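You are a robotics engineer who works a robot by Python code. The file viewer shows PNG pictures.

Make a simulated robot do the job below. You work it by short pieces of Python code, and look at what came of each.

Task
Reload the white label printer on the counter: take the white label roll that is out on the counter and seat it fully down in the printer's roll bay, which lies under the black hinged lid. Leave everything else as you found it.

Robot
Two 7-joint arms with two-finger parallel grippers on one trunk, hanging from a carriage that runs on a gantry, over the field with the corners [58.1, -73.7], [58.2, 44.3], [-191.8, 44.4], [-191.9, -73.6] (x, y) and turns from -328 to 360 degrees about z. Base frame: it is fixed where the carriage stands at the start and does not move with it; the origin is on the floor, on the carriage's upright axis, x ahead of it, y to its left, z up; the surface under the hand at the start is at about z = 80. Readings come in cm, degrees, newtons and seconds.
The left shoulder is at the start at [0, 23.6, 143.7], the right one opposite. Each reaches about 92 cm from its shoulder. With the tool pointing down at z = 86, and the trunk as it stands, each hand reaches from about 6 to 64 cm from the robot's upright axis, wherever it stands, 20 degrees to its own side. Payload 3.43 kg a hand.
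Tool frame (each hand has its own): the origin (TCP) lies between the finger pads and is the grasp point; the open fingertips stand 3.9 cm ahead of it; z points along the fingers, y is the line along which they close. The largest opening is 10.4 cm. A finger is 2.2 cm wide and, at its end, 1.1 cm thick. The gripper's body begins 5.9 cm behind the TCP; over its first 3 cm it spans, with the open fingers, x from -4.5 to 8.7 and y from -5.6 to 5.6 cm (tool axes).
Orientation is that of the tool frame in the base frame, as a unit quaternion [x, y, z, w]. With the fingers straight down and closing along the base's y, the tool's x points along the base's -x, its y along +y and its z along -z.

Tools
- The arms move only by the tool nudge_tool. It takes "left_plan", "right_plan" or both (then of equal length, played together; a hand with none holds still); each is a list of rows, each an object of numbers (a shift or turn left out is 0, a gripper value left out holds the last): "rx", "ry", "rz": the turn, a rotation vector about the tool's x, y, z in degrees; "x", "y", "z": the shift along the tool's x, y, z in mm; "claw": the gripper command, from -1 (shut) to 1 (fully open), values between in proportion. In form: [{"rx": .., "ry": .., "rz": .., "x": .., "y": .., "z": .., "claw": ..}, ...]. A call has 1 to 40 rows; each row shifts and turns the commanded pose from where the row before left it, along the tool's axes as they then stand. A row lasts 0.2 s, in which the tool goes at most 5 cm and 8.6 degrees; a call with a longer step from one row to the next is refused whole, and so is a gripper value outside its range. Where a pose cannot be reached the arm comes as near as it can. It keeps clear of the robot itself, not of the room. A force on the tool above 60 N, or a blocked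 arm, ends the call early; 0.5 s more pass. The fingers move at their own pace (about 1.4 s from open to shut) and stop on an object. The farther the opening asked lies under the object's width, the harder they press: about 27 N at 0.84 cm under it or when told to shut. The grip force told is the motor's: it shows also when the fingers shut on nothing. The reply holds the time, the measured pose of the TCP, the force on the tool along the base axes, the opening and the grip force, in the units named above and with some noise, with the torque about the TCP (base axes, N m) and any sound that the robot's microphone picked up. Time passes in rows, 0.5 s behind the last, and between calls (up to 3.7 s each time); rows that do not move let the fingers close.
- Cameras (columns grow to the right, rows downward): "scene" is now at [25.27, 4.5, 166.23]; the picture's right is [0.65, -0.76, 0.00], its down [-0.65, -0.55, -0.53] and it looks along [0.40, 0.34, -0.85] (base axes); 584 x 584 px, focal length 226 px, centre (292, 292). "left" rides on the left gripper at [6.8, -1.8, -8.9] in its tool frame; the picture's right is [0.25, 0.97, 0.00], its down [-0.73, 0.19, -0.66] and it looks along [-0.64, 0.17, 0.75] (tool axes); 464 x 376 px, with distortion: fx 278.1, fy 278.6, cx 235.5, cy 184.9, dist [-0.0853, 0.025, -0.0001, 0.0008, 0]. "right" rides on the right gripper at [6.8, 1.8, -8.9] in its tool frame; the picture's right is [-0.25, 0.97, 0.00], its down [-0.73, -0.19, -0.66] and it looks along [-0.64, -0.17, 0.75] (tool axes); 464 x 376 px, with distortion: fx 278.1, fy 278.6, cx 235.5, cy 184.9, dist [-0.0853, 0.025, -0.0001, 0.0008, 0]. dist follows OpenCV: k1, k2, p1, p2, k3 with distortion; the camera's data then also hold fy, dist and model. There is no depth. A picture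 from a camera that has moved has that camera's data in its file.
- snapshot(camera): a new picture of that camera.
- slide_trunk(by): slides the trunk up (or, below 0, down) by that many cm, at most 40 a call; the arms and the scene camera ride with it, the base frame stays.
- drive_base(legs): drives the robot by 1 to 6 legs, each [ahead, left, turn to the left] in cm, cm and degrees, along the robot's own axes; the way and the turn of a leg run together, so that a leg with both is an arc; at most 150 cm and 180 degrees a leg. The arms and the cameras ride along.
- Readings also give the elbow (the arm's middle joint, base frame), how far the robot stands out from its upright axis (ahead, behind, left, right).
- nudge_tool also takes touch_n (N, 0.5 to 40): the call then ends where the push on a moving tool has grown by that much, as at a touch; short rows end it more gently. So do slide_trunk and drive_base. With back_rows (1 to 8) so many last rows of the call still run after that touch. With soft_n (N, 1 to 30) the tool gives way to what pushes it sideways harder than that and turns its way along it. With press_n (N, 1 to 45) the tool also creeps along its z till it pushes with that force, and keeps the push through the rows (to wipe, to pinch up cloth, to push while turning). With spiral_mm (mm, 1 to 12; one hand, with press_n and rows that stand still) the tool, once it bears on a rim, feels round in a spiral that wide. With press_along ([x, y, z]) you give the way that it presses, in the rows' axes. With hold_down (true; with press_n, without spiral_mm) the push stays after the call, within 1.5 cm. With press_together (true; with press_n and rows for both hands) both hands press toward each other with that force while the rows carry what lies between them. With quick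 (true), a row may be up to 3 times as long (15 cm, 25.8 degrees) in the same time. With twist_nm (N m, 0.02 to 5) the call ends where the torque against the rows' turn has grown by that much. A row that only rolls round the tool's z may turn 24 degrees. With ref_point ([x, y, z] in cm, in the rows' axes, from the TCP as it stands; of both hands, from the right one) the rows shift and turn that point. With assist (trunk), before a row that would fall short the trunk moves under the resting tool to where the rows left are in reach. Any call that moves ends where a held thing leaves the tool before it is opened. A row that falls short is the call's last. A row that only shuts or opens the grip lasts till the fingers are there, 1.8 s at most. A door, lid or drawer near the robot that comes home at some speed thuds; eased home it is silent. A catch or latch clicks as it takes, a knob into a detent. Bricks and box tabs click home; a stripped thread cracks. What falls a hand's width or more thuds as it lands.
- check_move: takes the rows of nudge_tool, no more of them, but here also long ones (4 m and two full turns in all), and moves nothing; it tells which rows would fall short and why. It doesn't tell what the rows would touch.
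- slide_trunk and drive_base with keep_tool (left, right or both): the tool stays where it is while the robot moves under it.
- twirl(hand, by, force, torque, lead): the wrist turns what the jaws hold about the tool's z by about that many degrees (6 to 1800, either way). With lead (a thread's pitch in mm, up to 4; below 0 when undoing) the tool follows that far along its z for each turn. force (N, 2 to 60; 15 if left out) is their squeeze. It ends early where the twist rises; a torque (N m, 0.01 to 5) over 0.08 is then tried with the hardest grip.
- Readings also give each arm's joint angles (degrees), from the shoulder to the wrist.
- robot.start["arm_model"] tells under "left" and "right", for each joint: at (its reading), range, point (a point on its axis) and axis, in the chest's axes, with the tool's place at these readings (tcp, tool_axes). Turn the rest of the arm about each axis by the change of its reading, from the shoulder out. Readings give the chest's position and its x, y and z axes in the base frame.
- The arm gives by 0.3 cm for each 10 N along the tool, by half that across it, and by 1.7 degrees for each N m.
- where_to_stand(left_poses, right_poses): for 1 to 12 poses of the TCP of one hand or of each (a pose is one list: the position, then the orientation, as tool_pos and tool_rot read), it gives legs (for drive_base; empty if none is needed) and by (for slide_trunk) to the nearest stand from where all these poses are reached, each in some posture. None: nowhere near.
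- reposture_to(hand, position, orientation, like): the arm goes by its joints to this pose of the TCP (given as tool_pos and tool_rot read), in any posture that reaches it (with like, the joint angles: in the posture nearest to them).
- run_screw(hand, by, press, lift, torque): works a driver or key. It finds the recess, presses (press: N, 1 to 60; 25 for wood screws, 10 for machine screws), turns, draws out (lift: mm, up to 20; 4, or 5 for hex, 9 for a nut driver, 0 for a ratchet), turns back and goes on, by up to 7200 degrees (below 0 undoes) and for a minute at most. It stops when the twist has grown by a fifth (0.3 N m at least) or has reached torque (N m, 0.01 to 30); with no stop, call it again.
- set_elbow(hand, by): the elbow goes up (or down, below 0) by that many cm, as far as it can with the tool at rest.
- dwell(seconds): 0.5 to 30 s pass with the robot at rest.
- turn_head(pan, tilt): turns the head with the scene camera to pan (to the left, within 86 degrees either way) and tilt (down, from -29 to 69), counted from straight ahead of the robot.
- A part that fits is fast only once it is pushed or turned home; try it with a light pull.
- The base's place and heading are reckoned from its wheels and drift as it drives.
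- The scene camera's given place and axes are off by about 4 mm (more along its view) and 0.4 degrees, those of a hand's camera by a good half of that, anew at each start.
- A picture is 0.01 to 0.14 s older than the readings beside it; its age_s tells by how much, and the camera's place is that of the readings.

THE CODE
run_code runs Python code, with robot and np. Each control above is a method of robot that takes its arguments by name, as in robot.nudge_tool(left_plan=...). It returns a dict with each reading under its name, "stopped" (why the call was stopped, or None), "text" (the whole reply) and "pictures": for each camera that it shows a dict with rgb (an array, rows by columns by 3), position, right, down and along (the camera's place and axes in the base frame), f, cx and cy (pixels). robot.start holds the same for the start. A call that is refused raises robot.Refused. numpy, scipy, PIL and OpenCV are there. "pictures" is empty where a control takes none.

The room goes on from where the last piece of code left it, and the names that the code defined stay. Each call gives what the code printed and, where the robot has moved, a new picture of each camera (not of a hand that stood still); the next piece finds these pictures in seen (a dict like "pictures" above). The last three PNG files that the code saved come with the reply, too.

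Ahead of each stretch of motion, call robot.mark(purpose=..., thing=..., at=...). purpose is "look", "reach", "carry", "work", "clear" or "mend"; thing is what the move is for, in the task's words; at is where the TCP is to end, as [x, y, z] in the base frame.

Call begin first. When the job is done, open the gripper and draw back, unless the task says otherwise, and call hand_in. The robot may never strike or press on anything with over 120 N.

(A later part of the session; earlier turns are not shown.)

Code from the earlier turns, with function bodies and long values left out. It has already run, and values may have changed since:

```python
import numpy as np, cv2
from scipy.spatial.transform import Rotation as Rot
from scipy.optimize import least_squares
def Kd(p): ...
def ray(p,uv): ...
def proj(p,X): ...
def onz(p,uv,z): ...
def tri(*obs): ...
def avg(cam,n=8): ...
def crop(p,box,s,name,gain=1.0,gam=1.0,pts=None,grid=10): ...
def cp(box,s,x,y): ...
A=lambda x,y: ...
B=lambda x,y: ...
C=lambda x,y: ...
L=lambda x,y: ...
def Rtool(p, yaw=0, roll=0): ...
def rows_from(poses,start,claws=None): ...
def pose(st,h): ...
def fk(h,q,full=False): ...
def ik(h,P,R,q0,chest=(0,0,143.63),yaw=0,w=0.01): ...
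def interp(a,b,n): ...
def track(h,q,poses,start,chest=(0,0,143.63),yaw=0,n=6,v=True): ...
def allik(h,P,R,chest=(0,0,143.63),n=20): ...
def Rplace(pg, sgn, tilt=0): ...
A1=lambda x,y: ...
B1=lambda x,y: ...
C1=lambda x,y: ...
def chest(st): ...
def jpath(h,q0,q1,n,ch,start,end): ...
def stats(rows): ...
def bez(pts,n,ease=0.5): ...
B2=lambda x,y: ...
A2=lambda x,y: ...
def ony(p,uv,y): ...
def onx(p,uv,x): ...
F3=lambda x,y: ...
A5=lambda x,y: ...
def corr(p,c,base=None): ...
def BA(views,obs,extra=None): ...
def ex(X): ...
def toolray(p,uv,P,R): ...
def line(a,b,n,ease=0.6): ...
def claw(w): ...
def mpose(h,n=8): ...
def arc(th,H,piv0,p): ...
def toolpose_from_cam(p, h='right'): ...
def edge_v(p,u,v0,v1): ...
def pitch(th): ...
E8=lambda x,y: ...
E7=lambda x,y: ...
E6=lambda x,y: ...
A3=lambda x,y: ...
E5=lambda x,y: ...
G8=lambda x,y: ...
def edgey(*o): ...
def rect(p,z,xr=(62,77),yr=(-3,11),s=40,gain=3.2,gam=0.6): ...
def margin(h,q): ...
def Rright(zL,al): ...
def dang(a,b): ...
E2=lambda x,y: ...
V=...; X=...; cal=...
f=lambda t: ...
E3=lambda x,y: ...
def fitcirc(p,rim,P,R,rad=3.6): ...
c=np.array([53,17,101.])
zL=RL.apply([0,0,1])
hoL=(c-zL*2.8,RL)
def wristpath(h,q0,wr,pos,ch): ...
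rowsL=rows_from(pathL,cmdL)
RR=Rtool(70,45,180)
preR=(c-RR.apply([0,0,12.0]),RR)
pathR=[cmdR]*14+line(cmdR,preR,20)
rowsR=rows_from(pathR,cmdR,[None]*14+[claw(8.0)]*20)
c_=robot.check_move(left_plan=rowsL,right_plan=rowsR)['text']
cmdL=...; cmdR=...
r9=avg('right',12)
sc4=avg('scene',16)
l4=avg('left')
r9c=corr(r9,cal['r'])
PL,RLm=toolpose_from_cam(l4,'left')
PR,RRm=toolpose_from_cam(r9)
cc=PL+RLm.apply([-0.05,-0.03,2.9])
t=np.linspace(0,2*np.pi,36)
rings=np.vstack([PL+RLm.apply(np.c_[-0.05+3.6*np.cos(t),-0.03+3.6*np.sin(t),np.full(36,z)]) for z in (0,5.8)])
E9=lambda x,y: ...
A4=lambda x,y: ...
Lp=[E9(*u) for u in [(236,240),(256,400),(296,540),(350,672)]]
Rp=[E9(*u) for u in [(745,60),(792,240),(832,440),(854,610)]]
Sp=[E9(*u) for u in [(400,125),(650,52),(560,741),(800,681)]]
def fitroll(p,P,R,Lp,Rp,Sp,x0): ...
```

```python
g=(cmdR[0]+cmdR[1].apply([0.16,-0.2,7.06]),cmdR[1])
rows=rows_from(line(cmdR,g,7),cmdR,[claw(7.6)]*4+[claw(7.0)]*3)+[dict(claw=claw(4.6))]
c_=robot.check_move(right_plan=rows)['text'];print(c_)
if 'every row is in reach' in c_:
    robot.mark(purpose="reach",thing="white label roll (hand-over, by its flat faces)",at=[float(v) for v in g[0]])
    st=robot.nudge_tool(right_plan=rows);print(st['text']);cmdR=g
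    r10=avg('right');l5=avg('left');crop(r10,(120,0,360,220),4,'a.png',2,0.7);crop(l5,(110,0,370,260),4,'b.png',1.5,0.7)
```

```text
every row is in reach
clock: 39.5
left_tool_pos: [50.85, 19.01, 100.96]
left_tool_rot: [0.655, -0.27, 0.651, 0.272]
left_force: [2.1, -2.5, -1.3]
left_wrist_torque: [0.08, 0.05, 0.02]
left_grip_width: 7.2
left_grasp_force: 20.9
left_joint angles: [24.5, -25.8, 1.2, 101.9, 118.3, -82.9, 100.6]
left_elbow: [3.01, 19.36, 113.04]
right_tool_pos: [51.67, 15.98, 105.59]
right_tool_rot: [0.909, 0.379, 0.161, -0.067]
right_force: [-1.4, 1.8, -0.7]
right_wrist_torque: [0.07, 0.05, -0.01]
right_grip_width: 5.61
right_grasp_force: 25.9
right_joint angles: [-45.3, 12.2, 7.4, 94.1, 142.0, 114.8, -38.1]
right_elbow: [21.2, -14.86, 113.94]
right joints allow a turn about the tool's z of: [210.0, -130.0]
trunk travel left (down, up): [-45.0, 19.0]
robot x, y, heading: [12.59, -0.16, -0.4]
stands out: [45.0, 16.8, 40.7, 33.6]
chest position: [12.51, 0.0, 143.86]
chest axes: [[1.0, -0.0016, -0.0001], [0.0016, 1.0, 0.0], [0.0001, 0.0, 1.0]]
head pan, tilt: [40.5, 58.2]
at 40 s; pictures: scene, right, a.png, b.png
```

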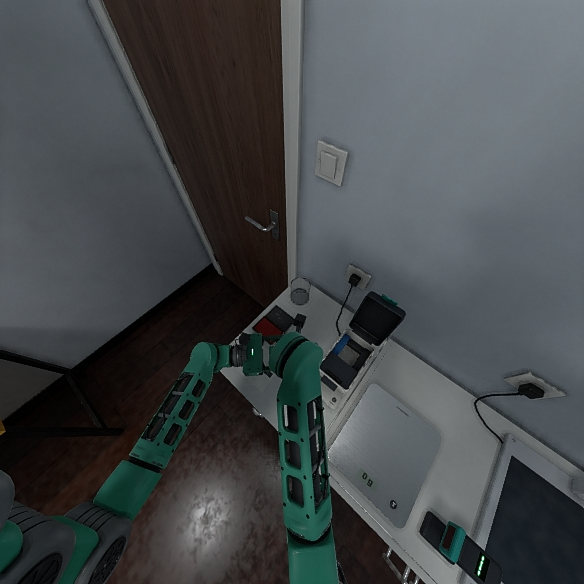

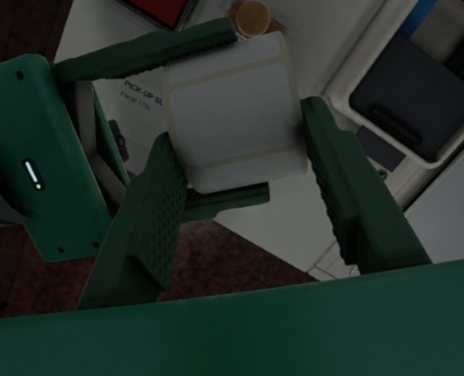

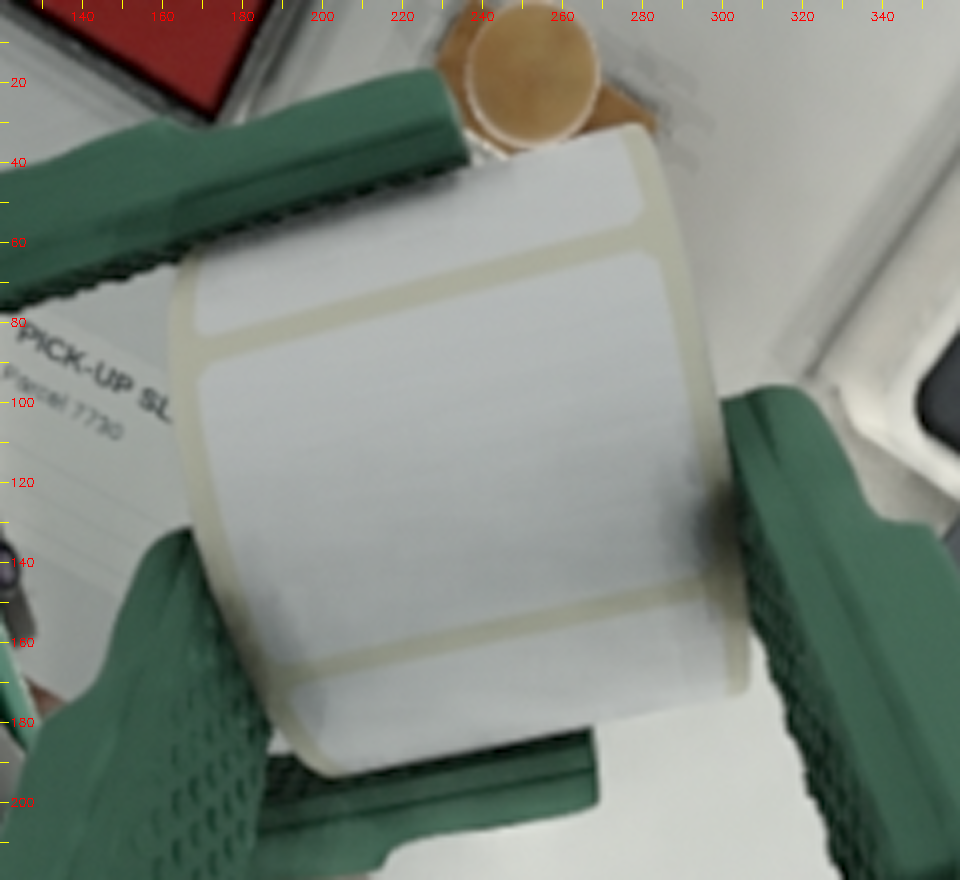

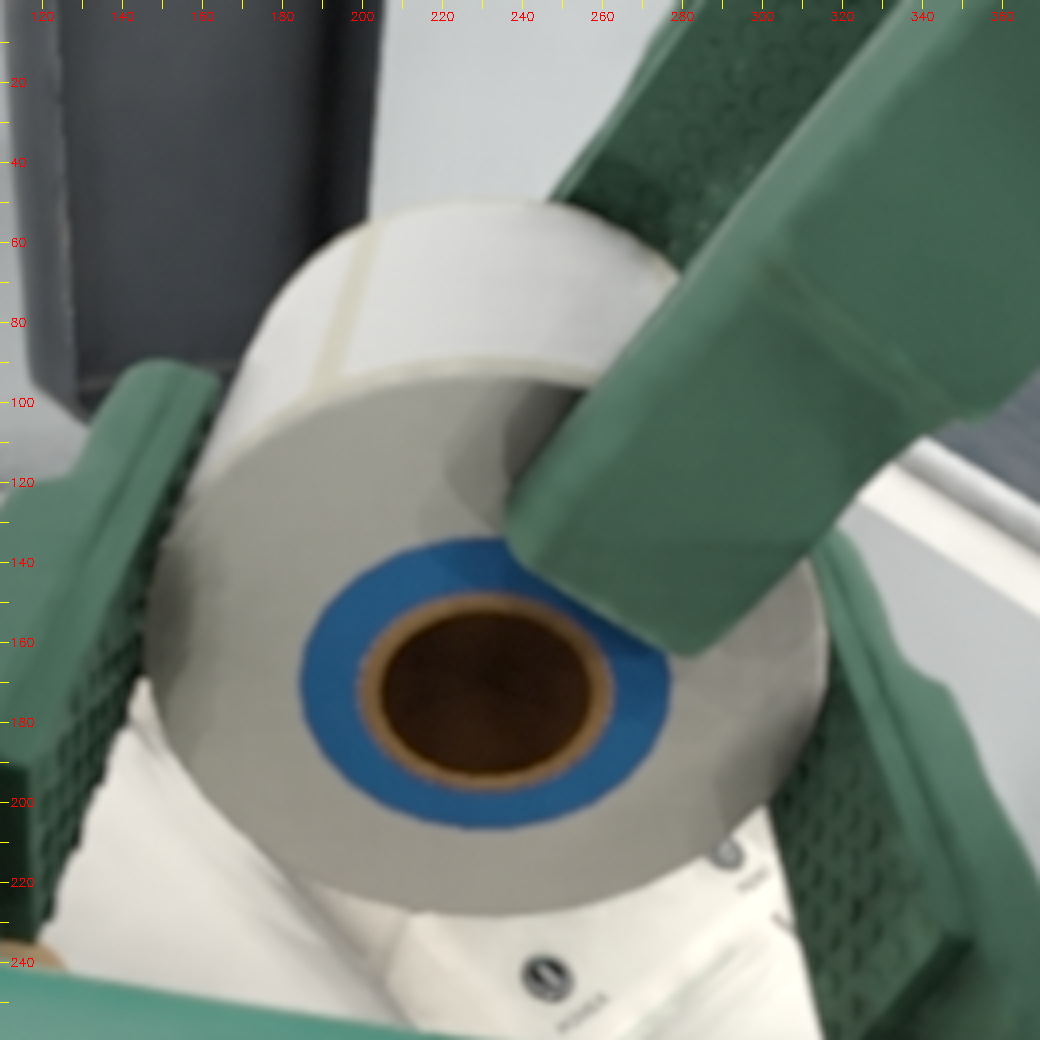

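```python
E10=lambda x,y:cp((120,0),4,x,y)
r10c=corr(r10,cal['r']);PR,RRm=toolpose_from_cam(r10)
fit=fitroll(r10c,PR,RRm,[E10(*u) for u in [(167,330),(180,480),(215,600),(262,700)]],[E10(*u) for u in [(668,170),(700,300),(725,440),(748,640)]],[E10(*u) for u in [(300,214),(560,143),(450,757),(680,707)]],[0,4.85,-2.8,2.8]);print(fit)
off=np.array([fit[0][0],0,fit[0][1]])
Rin=Rtool(70,0,180)
above=(np.array([68.95,3.82,92.2])-Rin.apply(off),Rin);print(above[0])
nR=16
pos=bez([cmdR[0],cmdR[0]+[6,-6,1],above[0]+[0,0,9],above[0]],nR);rot=line(cmdR,above,13)+[above]*3
pathR=[cmdR]*5+[(p,r) for p,(_,r) in zip(pos,rot)]
backL=(cmdL[0]-zL*11+[0,2,0],cmdL[1])
posL=bez([cmdL[0],cmdL[0]-zL*7,backL[0]],7)
pathL=[cmdL]+[(p,cmdL[1]) for p in posL];pathL+=[pathL[-1]]*(len(pathR)-len(pathL))
rowsL=rows_from(pathL,cmdL,[claw(9.0)]+[None]*(len(pathL)-1));rowsL[0]=dict(claw=claw(9.0));rowsR=rows_from(pathR,cmdR);rowsR[0]={}
print(stats(rowsL[1:]),stats(rowsR[1:]))
for P_,R_ in pathR[5::2]: print((P_+R_.apply(off)).round(1))
c_=robot.check_move(left_plan=rowsL,right_plan=rowsR)['text'];print(c_)
```

```text
(array([-0.06,  4.97, -2.67,  2.85]), array([ 0.  , -0.01,  0.04, -0.03,  0.  , -0.03, -0.01,  0.03,  0.03,
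        0.01, -0.01, -0.03]))
[67.30654144  3.82       96.89079353]
(20, np.float64(22.220551323575908), np.float64(0.0)) (20, np.float64(19.85975046397946), np.float64(4.493855257168875))
[ 53.6  16.5 101.1]
[ 55.8  14.5 101.3]
[ 58.6  12.  101.3]
[ 61.8   9.4 100.8]
[64.8  7.  99.7]
[67.1  5.2 97.9]
[68.4  4.2 95.5]
[68.9  3.8 93.2]
every row is in reach
at 40 s; pictures: scene
```

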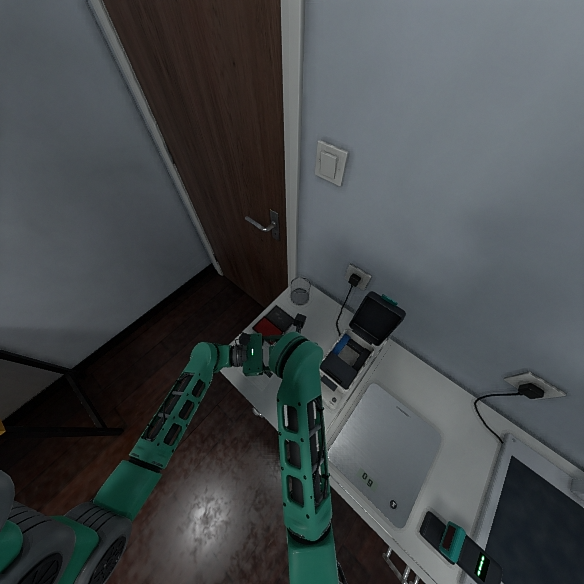

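```python
robot.mark(purpose="carry",thing="white label roll to the printer's roll bay",at=[float(v) for v in above[0]])
st=robot.nudge_tool(left_plan=rowsL,right_plan=rowsR);print(st['text']);cmdR=above;cmdL=backL
r11=avg('right',12);crop(r11,(120,0,360,260),4,'a.png',2.5,0.6)
```

```text
clock: 44.7
left_tool_pos: [43.11, 28.84, 100.94]
left_tool_rot: [0.655, -0.27, 0.652, 0.272]
left_force: [-0.4, -1.6, -0.5]
left_wrist_torque: [-0.02, 0.0, -0.01]
left_grip_width: 9.01
left_grasp_force: 0.0
left_joint angles: [52.9, -26.2, 2.4, 101.1, 129.4, -120.7, 118.6]
left_elbow: [6.47, 15.26, 112.87]
right_tool_pos: [67.46, 3.62, 96.59]
right_tool_rot: [0.985, 0.004, 0.174, 0.001]
right_force: [0.8, 0.2, -1.8]
right_wrist_torque: [0.03, 0.07, 0.0]
right_grip_width: 5.61
right_grasp_force: 25.9
right_joint angles: [-29.9, 25.1, -0.5, 72.3, 141.3, 95.1, 0.9]
right_elbow: [27.15, -15.38, 115.77]
left joints allow a turn about the tool's z of: [290.0, -50.0]
right joints allow a turn about the tool's z of: [170.0, -170.0]
trunk travel left (down, up): [-45.0, 19.0]
robot x, y, heading: [12.59, -0.17, -0.4]
stands out: [60.5, 13.5, 50.1, 33.3]
chest position: [12.51, 0.0, 143.86]
chest axes: [[1.0, -0.0016, -0.0001], [0.0016, 1.0, 0.0], [0.0001, 0.0, 1.0]]
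head pan, tilt: [40.5, 58.2]
at 45 s; pictures: scene, right, left, a.png
```

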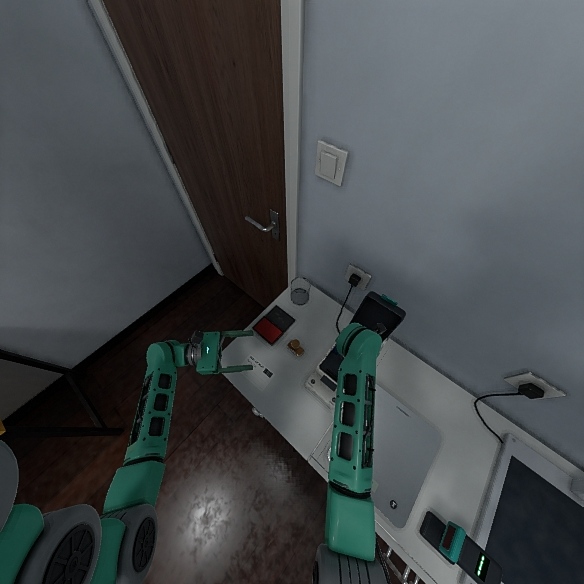

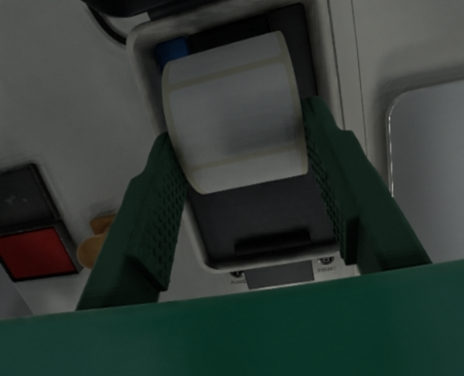

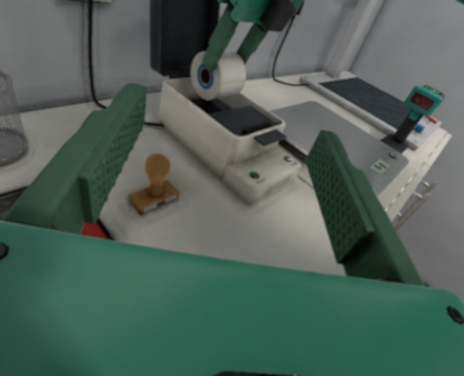

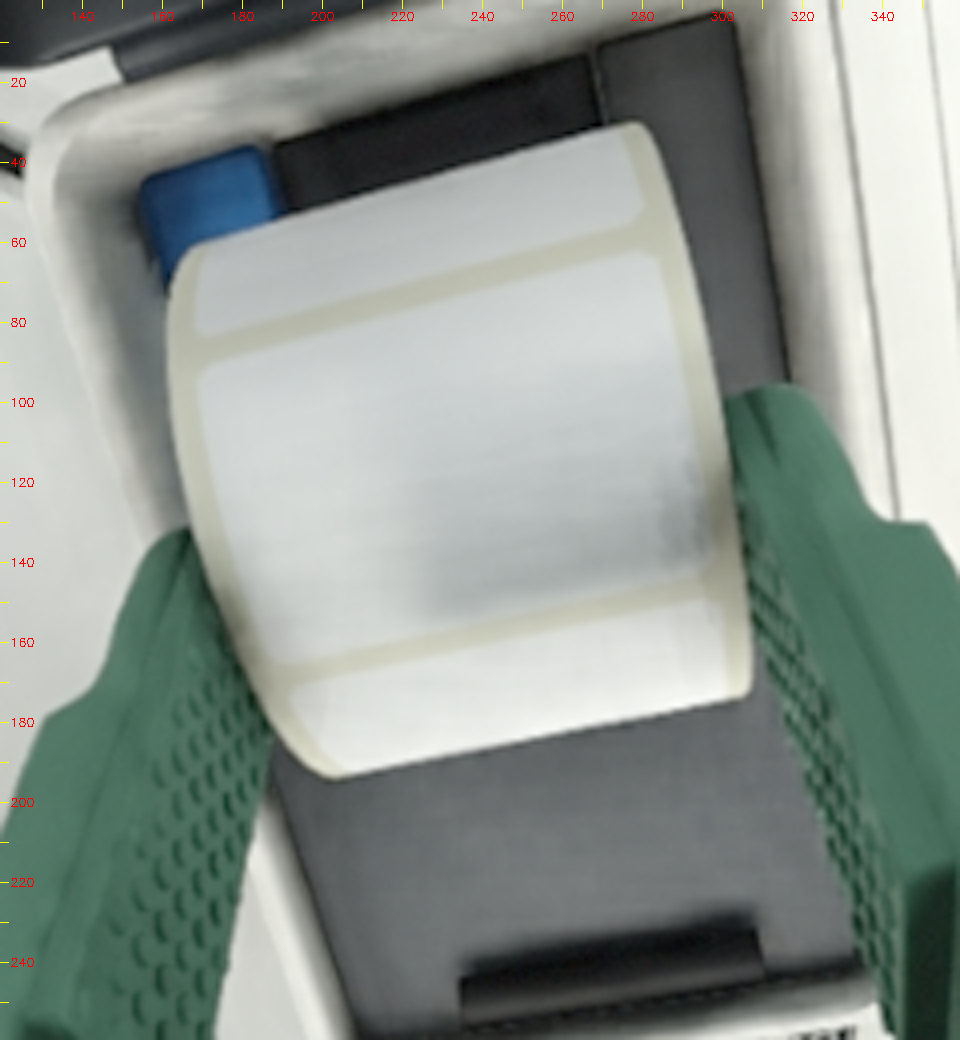

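```python
r11c=corr(r11,cal['r']);PR,RRm=toolpose_from_cam(r11);print(PR,(Rin.inv()*RRm).as_rotvec(degrees=True),r11c['position'])
print('roll faces',(PR+RRm.apply([-0.06,-2.67,4.97])).round(2),(PR+RRm.apply([-0.06,2.85,4.97])).round(2))
crop(r11c,(140,0,320,80),8,'a.png',3.5,0.6,pts=[[74.8,0.8,85.2],[73.5,0.8,85.2],[74.8,6.8,85.2],[73.5,6.8,85.2],[74.8,9.27,85.2],[74.8,-1.62,85.2]])
for z in (84.5,85.2,86):
    print(z,[onz(r11c,E10(*u),z).round(2) for u in [(600,80),(282,195),(140,190),(755,150),(660,33)]])
print('lip',proj(r11c,[X['lipL'],X['lipR']]))
l6=avg('left');crop(corr(l6,cal['l']),(140,20,320,210),6,'b.png',1.5,0.7)
crop(r11c,(200,220,350,300),7,'c.png',2.5,0.7,pts=[X['lipL'],X['lipR'],X['power'],X['print']])
```

```text
[67.44270898  3.76106634 96.51380816] [-0.08140876  0.16883177 -0.47454226] [ 70.84716256   2.21639558 106.74095879]
roll faces [69.08  6.42 91.82] [69.12  0.9  91.84]
84.5 [array([74.5 ,  0.82, 84.5 ]), array([74.04,  6.92, 84.5 ]), array([74.81,  9.55, 84.5 ]), array([72.74, -1.64, 84.5 ]), array([74.99, -0.34, 84.5 ])]
85.2 [array([74.38,  0.87, 85.2 ]), array([73.94,  6.77, 85.2 ]), array([74.69,  9.32, 85.2 ]), array([72.68, -1.52, 85.2 ]), array([74.86, -0.26, 85.2 ])]
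86 [array([74.25,  0.92, 86.  ]), array([73.82,  6.6 , 86.  ]), array([74.55,  9.06, 86.  ]), array([72.61, -1.38, 86.  ]), array([74.71, -0.17, 86.  ])]
lip [[248.67764878 289.21014135]
 [313.94396565 280.43601774]]
at 45 s; pictures: a.png, b.png, c.png
```

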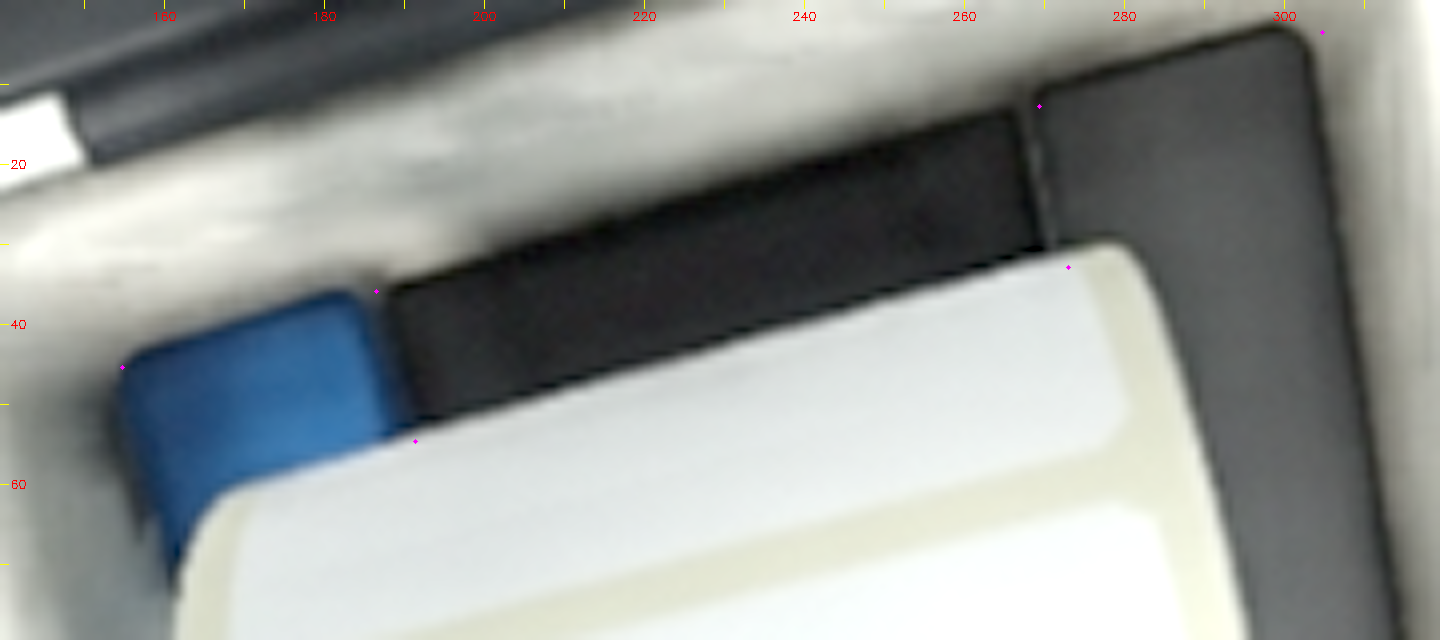

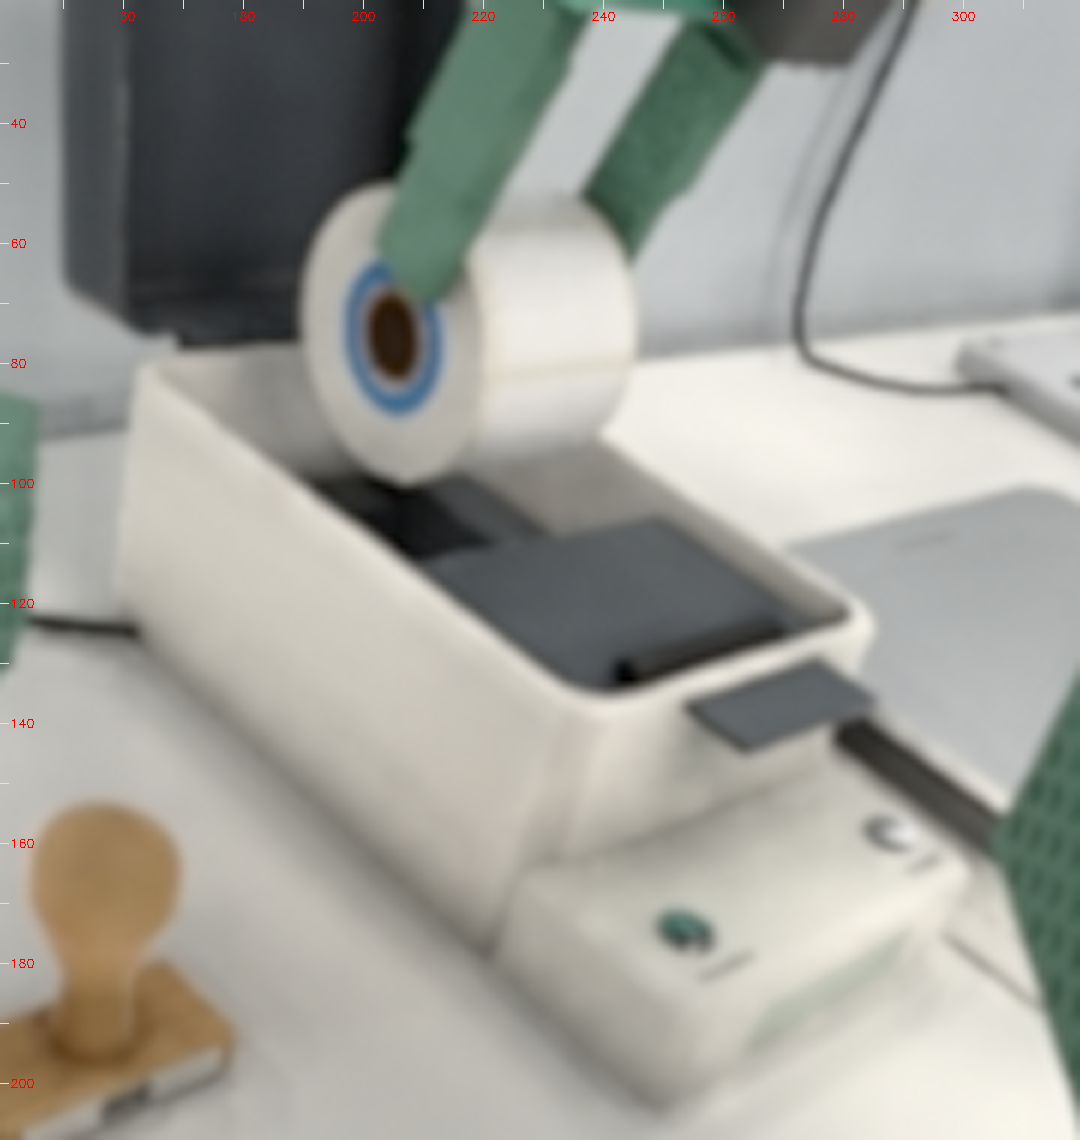

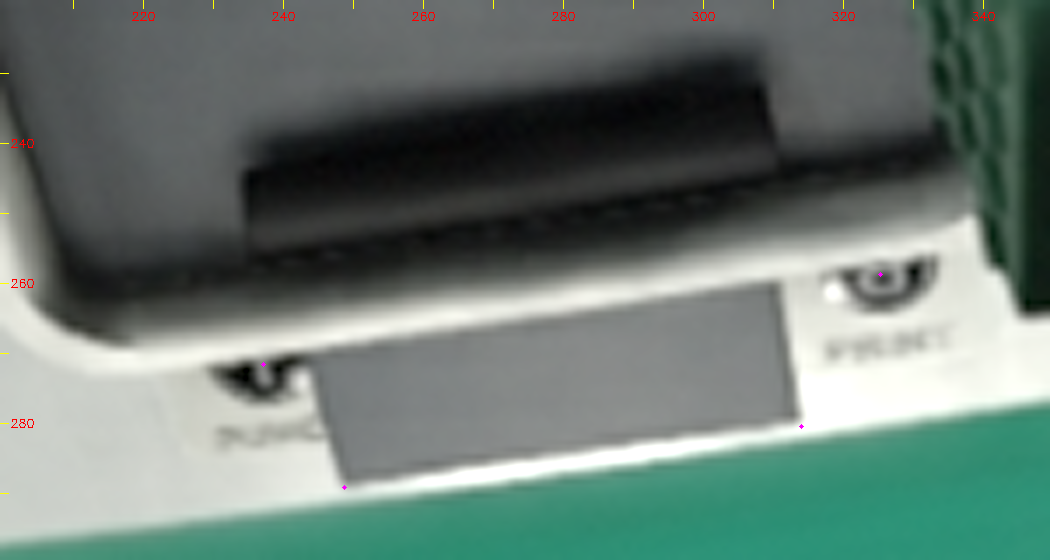

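```python
steps=np.array([5,5,5,5,4,3,3,3,3,4,5,5,5,5,4,3,2,2,2,2,2,2])/10
dz=np.cumsum(steps);Rin2=Rin*Rot.from_euler('z',0.4,degrees=True)
path=[(cmdR[0]+np.array([-0.1,0.17,0])*min(1,(i+1)/3)-[0,0,d],Rin2) for i,d in enumerate(dz)]
rows=rows_from(path,cmdR)
robot.mark(purpose="carry",thing="white label roll: seat it in the roll bay",at=[float(v) for v in path[-1][0]+[0,0,0.4]])
st=robot.nudge_tool(right_plan=rows,touch_n=4);print(st['text'])
r12=avg('right',12);r12c=corr(r12,cal['r']);PR,RRm=toolpose_from_cam(r12);print(PR,'roll centre',PR+RRm.apply([-0.06,0.09,4.97]))
crop(r12,(100,0,380,260),4,'a.png',2.8,0.6)
l7=avg('left');crop(l7,(140,20,320,210),6,'b.png',1.5,0.7)
```

```text
clock: 49.3
left_tool_pos: [43.12, 28.85, 100.94]
left_tool_rot: [0.655, -0.271, 0.651, 0.272]
left_force: [1.1, 0.1, 0.0]
left_wrist_torque: [-0.01, -0.02, -0.01]
left_grip_width: 9.01
left_grasp_force: 0.1
left_joint angles: [52.9, -26.2, 2.4, 101.1, 129.4, -120.7, 118.7]
left_elbow: [6.47, 15.26, 112.87]
right_tool_pos: [67.3, 3.79, 89.66]
right_tool_rot: [0.984, -0.001, 0.176, -0.001]
right_force: [1.0, 0.0, -1.6]
right_wrist_torque: [-0.01, 0.0, 0.02]
right_grip_width: 5.61
right_grasp_force: 25.0
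right_joint angles: [-30.1, 28.0, -4.8, 62.9, 146.1, 81.4, 9.2]
right_elbow: [27.62, -14.92, 116.24]
right joints allow a turn about the tool's z of: [160.0, -180.0]
trunk travel left (down, up): [-45.1, 18.9]
robot x, y, heading: [12.59, -0.16, -0.4]
stands out: [60.4, 13.5, 50.1, 33.3]
chest position: [12.51, 0.01, 143.86]
chest axes: [[1.0, -0.0016, -0.0001], [0.0016, 1.0, 0.0], [0.0001, 0.0, 1.0]]
head pan, tilt: [40.5, 58.2]
stopped in row 20 (right hand): the force on the tool changed by as much as was asked; the commanded pose now lies on the row's line, as far along as the tool got
[67.26170669  3.89768628 89.54953103] roll centre [68.92697326  3.81207927 84.86635276]
at 49 s; pictures: scene, right, a.png, b.png
```

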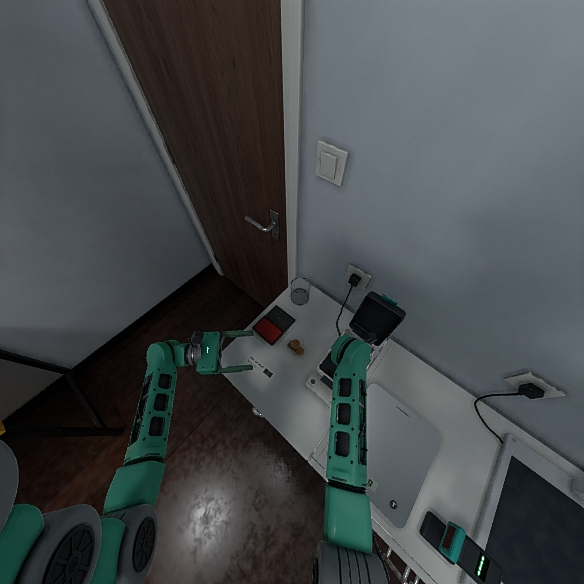

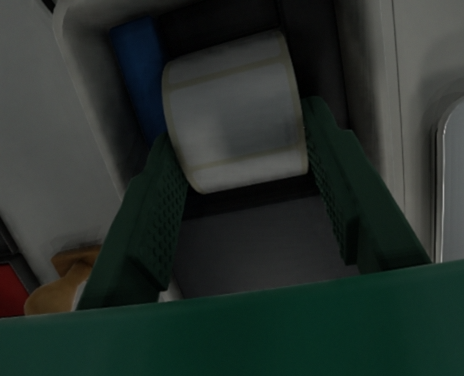

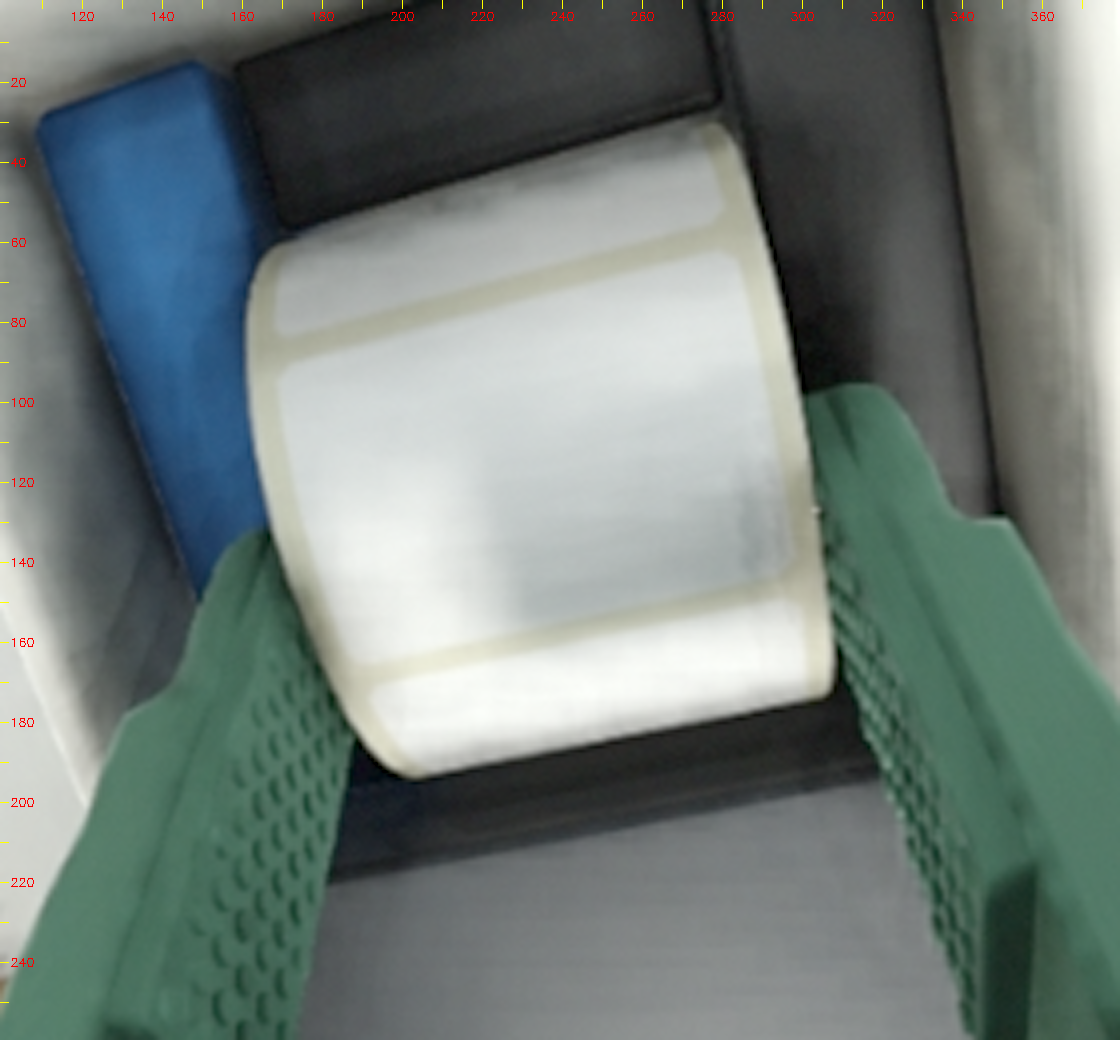

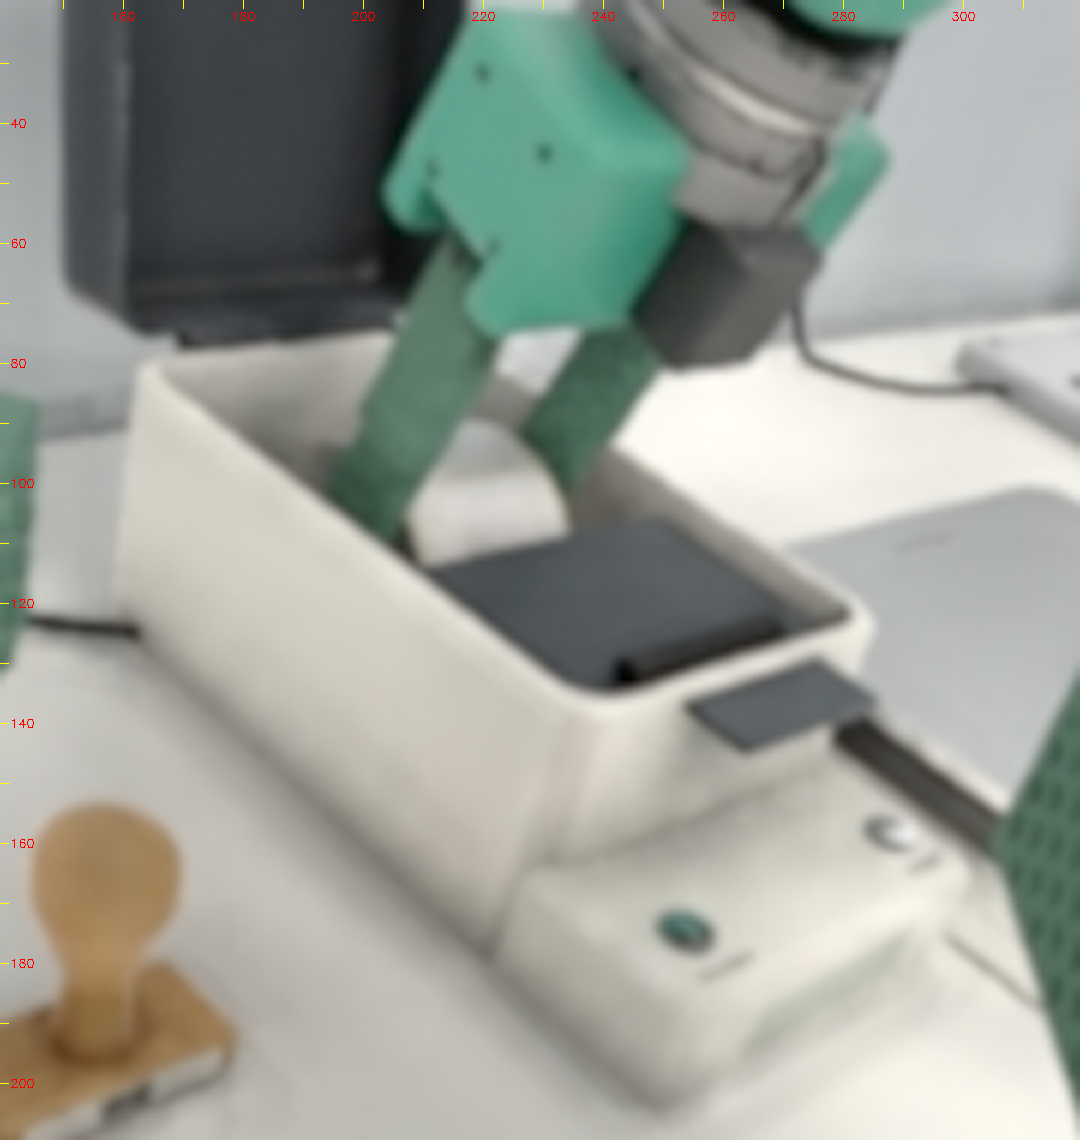

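```python
d=Rin2.inv().apply([0,0,-1.0])
rows=[dict(x=float(d[0]*s),y=float(d[1]*s),z=float(d[2]*s)) for s in (1.5,1.2,1.0)]+[{},{},{}]
robot.mark(purpose="work",thing="white label roll: press it fully down",at=[67.26,3.9,89.25])
st=robot.nudge_tool(right_plan=rows);print(st['text'])
r13=avg('right',12);r13c=corr(r13,cal['r']);PR,RRm=toolpose_from_cam(r13);print(PR,'roll centre',PR+RRm.apply([-0.06,0.09,4.97]))
```

```text
clock: 50.5
left_tool_pos: [43.12, 28.84, 100.93]
left_tool_rot: [0.654, -0.271, 0.651, 0.272]
left_force: [-0.2, -0.4, 0.2]
left_mean force: [-0.21, -0.03, 0.08]
left_wrist_torque: [0.01, -0.01, 0.0]
left_grip_width: 9.01
left_grasp_force: 0.0
left_joint angles: [52.9, -26.2, 2.4, 101.0, 129.4, -120.7, 118.6]
left_elbow: [6.47, 15.26, 112.87]
right_tool_pos: [67.35, 3.83, 89.63]
right_tool_rot: [0.984, -0.002, 0.176, 0.002]
right_force: [-0.9, 0.4, 4.3]
right_mean force: [-2.27, -0.42, 4.89]
right_wrist_torque: [-0.16, 0.12, -0.03]
right_grip_width: 5.61
right_grasp_force: 25.3
right_joint angles: [-30.2, 28.3, -4.8, 62.6, 145.8, 81.3, 9.5]
right_elbow: [27.73, -14.7, 116.19]
right joints allow a turn about the tool's z of: [160.0, -180.0]
trunk travel left (down, up): [-45.1, 18.9]
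robot x, y, heading: [12.59, -0.17, -0.4]
stands out: [60.4, 13.5, 50.1, 33.3]
chest position: [12.51, 0.0, 143.86]
chest axes: [[1.0, -0.0016, 0.0], [0.0016, 1.0, 0.0], [0.0, 0.0, 1.0]]
head pan, tilt: [40.5, 58.2]
[67.23989064  3.98318703 89.69474784] roll centre [68.9120034   3.86990738 85.01459756]
at 51 s; pictures: scene
```

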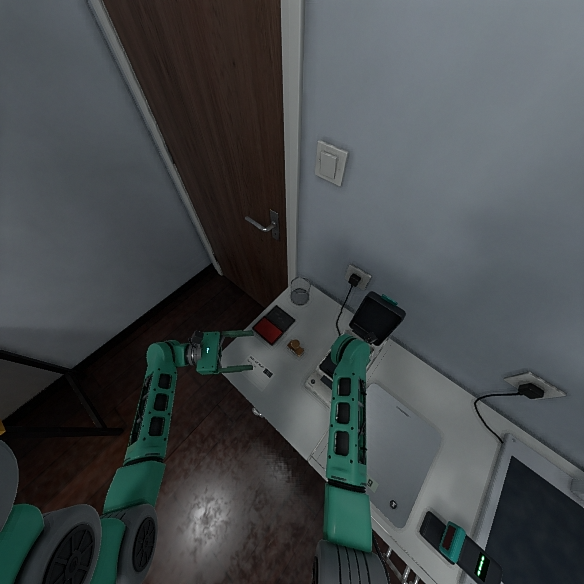

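```python
import matplotlib
```

```text
Traceback (most recent call last):
  File "code48", line 2, in <module>
    import matplotlib
ModuleNotFoundError: No module named 'matplotlib'
at 51 s; pictures: none, as the robot has not moved
```

```python
from scipy.ndimage import map_coordinates
V['r11']=r11c;V['r12']=r12c;V['r13']=r13c
def prof(v,z,xs,ys=np.linspace(2,5.6,25)):
    p=V[v];G=np.array([[x,y,z] for x in xs for y in ys]);uv=proj(p,G)
    return map_coordinates(p['rgb'].mean(2),[uv[:,1],uv[:,0]],order=3).reshape(len(xs),-1).mean(1)
for v,z,xs in [('r7',81,np.arange(62,66.6,.1)),('r6',81,np.arange(62.4,66,.1)),('r8',81,np.arange(63.6,66,.1)),('r8',81,np.arange(72,74,.1)),('r7',84.4,np.arange(72,74,.1)),('r13',84.4,np.arange(72.2,74,.1)),('sc4',81,np.arange(72,77.5,.2))]:
    print(v,z,V[v]['position'].round(2));print(' '.join('%.1f:%d'%(a,b) for a,b in zip(xs,prof(v,z,xs))))
crop(r13,(140,0,320,100),7,'a.png',5,0.6)
crop(r13,(160,150,340,250),7,'b.png',5,0.6)
```

```text
r7 81 [ 81.58   2.4  120.94]
62.0:6 62.1:5 62.2:5 62.3:5 62.4:5 62.5:5 62.6:5 62.7:5 62.8:5 62.9:4 63.0:4 63.1:4 63.2:4 63.3:4 63.4:4 63.5:4 63.6:4 63.7:4 63.8:4 63.9:3 64.0:3 64.1:3 64.2:3 64.3:2 64.4:2 64.5:2 64.6:2 64.7:2 64.8:2 64.9:3 65.0:3 65.1:4 65.2:5 65.3:6 65.4:6 65.5:7 65.6:7 65.7:8 65.8:9 65.9:9 66.0:10 66.1:11 66.2:12 66.3:13 66.4:14 66.5:14
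r6 81 [ 75.06   2.36 121.55]
62.4:22 62.5:22 62.6:22 62.7:20 62.8:15 62.9:10 63.0:8 63.1:8 63.2:9 63.3:9 63.4:9 63.5:8 63.6:8 63.7:8 63.8:8 63.9:7 64.0:7 64.1:7 64.2:7 64.3:7 64.4:7 64.5:6 64.6:6 64.7:5 64.8:4 64.9:2 65.0:2 65.1:2 65.2:3 65.3:3 65.4:4 65.5:5 65.6:5 65.7:5 65.8:5 65.9:5 66.0:5
r8 81 [ 70.05  -0.19 126.19]
63.6:20 63.7:20 63.8:18 63.9:15 64.0:14 64.1:15 64.2:17 64.3:18 64.4:18 64.5:17 64.6:16 64.7:14 64.8:12 64.9:9 65.0:6 65.1:5 65.2:5 65.3:7 65.4:10 65.5:12 65.6:13 65.7:13 65.8:13 65.9:14
r8 81 [ 70.05  -0.19 126.19]
72.0:40 72.1:40 72.2:39 72.3:38 72.4:37 72.5:36 72.6:34 72.7:31 72.8:26 72.9:21 73.0:17 73.1:15 73.2:14 73.3:13 73.4:12 73.5:12 73.6:11 73.7:10 73.8:10 73.9:10
r7 84.4 [ 81.58   2.4  120.94]
72.0:27 72.1:29 72.2:32 72.3:34 72.4:36 72.5:36 72.6:37 72.7:38 72.8:34 72.9:25 73.0:17 73.1:15 73.2:16 73.3:15 73.4:14 73.5:13 73.6:13 73.7:13 73.8:12 73.9:11
r13 84.4 [70.59  2.39 99.93]
72.2:38 72.3:34 72.4:28 72.5:23 72.6:20 72.7:4 72.8:1 72.9:3 73.0:3 73.1:4 73.2:5 73.3:5 73.4:5 73.5:6 73.6:6 73.7:6 73.8:6 73.9:6
sc4 81 [ 37.66   4.34 167.17]
72.0:61 72.2:61 72.4:64 72.6:67 72.8:55 73.0:29 73.2:10 73.4:8 73.6:11 73.8:18 74.0:29 74.2:32 74.4:25 74.6:19 74.8:19 75.0:19 75.2:18 75.4:17 75.6:14 75.8:9 76.0:11 76.2:36 76.4:74 76.6:96 76.8:97 77.0:94 77.2:94 77.4:95
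at 51 s; pictures: a.png, b.png
```

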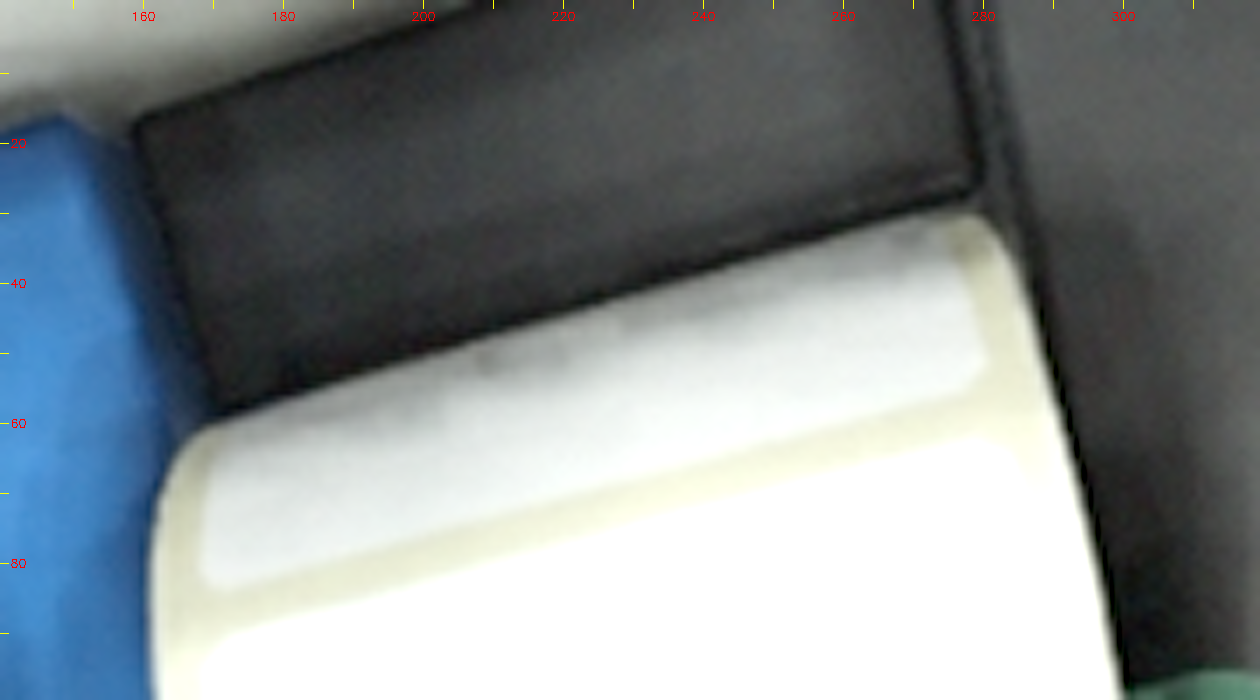

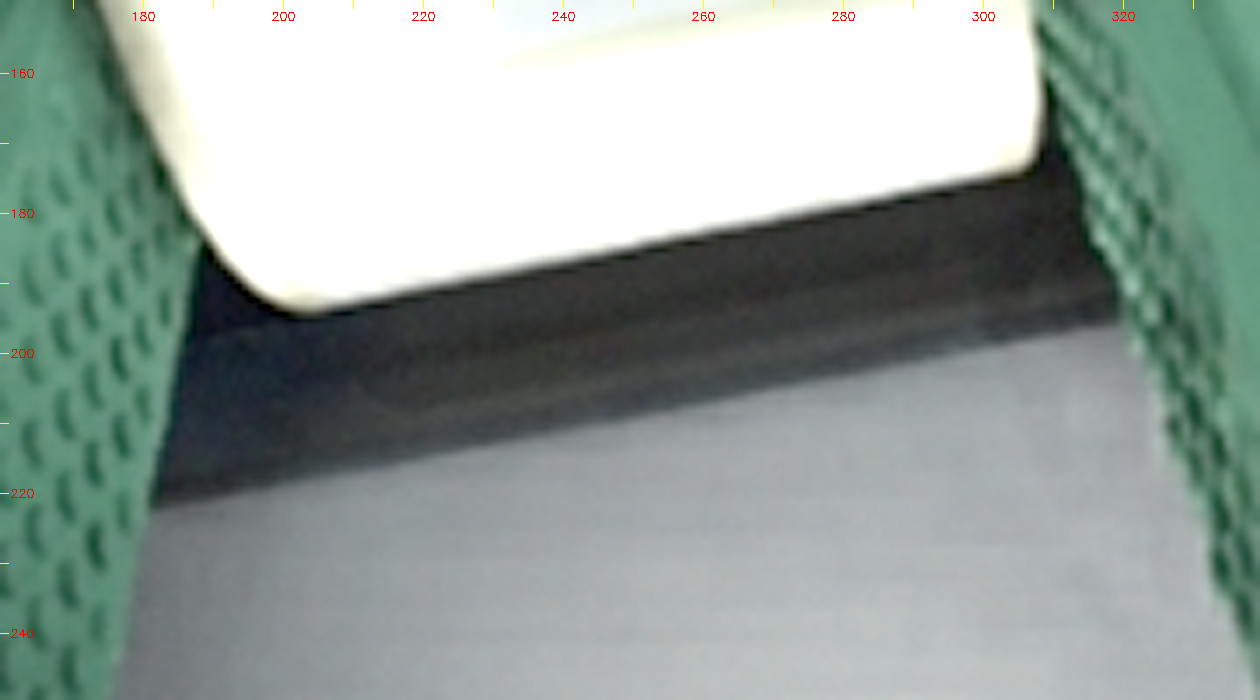

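```python
cmdR=(np.array([67.25,3.95,89.45]),Rin2)
mid=(np.array([68.0,3.95,102.0]),Rtool(64,0,180))
pos=bez([cmdR[0],cmdR[0]+[-0.3,0,6],mid[0]],8);rot=line(cmdR,mid,8)
rows=[dict(z=-1.5,claw=claw(6.4)),dict(claw=claw(6.4))]
s0=(cmdR[0]-Rin2.apply([0,0,0.15]),Rin2)
rows+=rows_from([(p,r) for p,(_,r) in zip(pos,rot)],s0)
robot.mark(purpose="clear",thing="white label roll",at=[float(v) for v in mid[0]])
st=robot.nudge_tool(right_plan=rows);print(st['text']);cmdR=mid
r14=avg('right',12);r14c=corr(r14,cal['r']);PR,RRm=toolpose_from_cam(r14);print(PR)
t=np.linspace(0,2*np.pi,24)
rings=np.vstack([np.c_[68.9+3.6*np.cos(t),np.full(24,y),84.85+3.6*np.sin(t)] for y in (1.1,6.62)])
crop(r14c,(150,20,350,220),5,'a.png',2.2,0.6,pts=rings)
l8=avg('left');crop(l8,(140,20,320,210),6,'b.png',1.5,0.7)
```

```text
clock: 52.9
left_tool_pos: [43.13, 28.84, 100.94]
left_tool_rot: [0.654, -0.27, 0.652, 0.272]
left_force: [0.3, -0.8, 0.7]
left_wrist_torque: [-0.01, 0.01, 0.0]
left_grip_width: 9.01
left_grasp_force: 0.1
left_joint angles: [52.9, -26.2, 2.4, 101.1, 129.4, -120.7, 118.7]
left_elbow: [6.47, 15.26, 112.87]
right_tool_pos: [67.82, 3.75, 101.9]
right_tool_rot: [0.974, 0.001, 0.226, 0.0]
right_force: [-0.1, -0.7, -0.3]
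right_wrist_torque: [-0.02, 0.0, 0.03]
right_grip_width: 6.38
right_grasp_force: 0.1
right_joint angles: [-30.9, 20.8, 4.4, 78.9, 136.9, 97.9, 0.1]
right_elbow: [26.01, -15.31, 115.58]
right joints allow a turn about the tool's z of: [170.0, -170.0]
trunk travel left (down, up): [-45.1, 18.9]
robot x, y, heading: [12.59, -0.17, -0.4]
stands out: [59.6, 13.5, 50.1, 33.3]
chest position: [12.51, 0.0, 143.86]
chest axes: [[1.0, -0.0016, 0.0], [0.0016, 1.0, 0.0], [0.0, 0.0, 1.0]]
head pan, tilt: [40.5, 58.2]
[ 67.80526449   3.74842992 101.96598119]
at 53 s; pictures: scene, right, a.png, b.png
```

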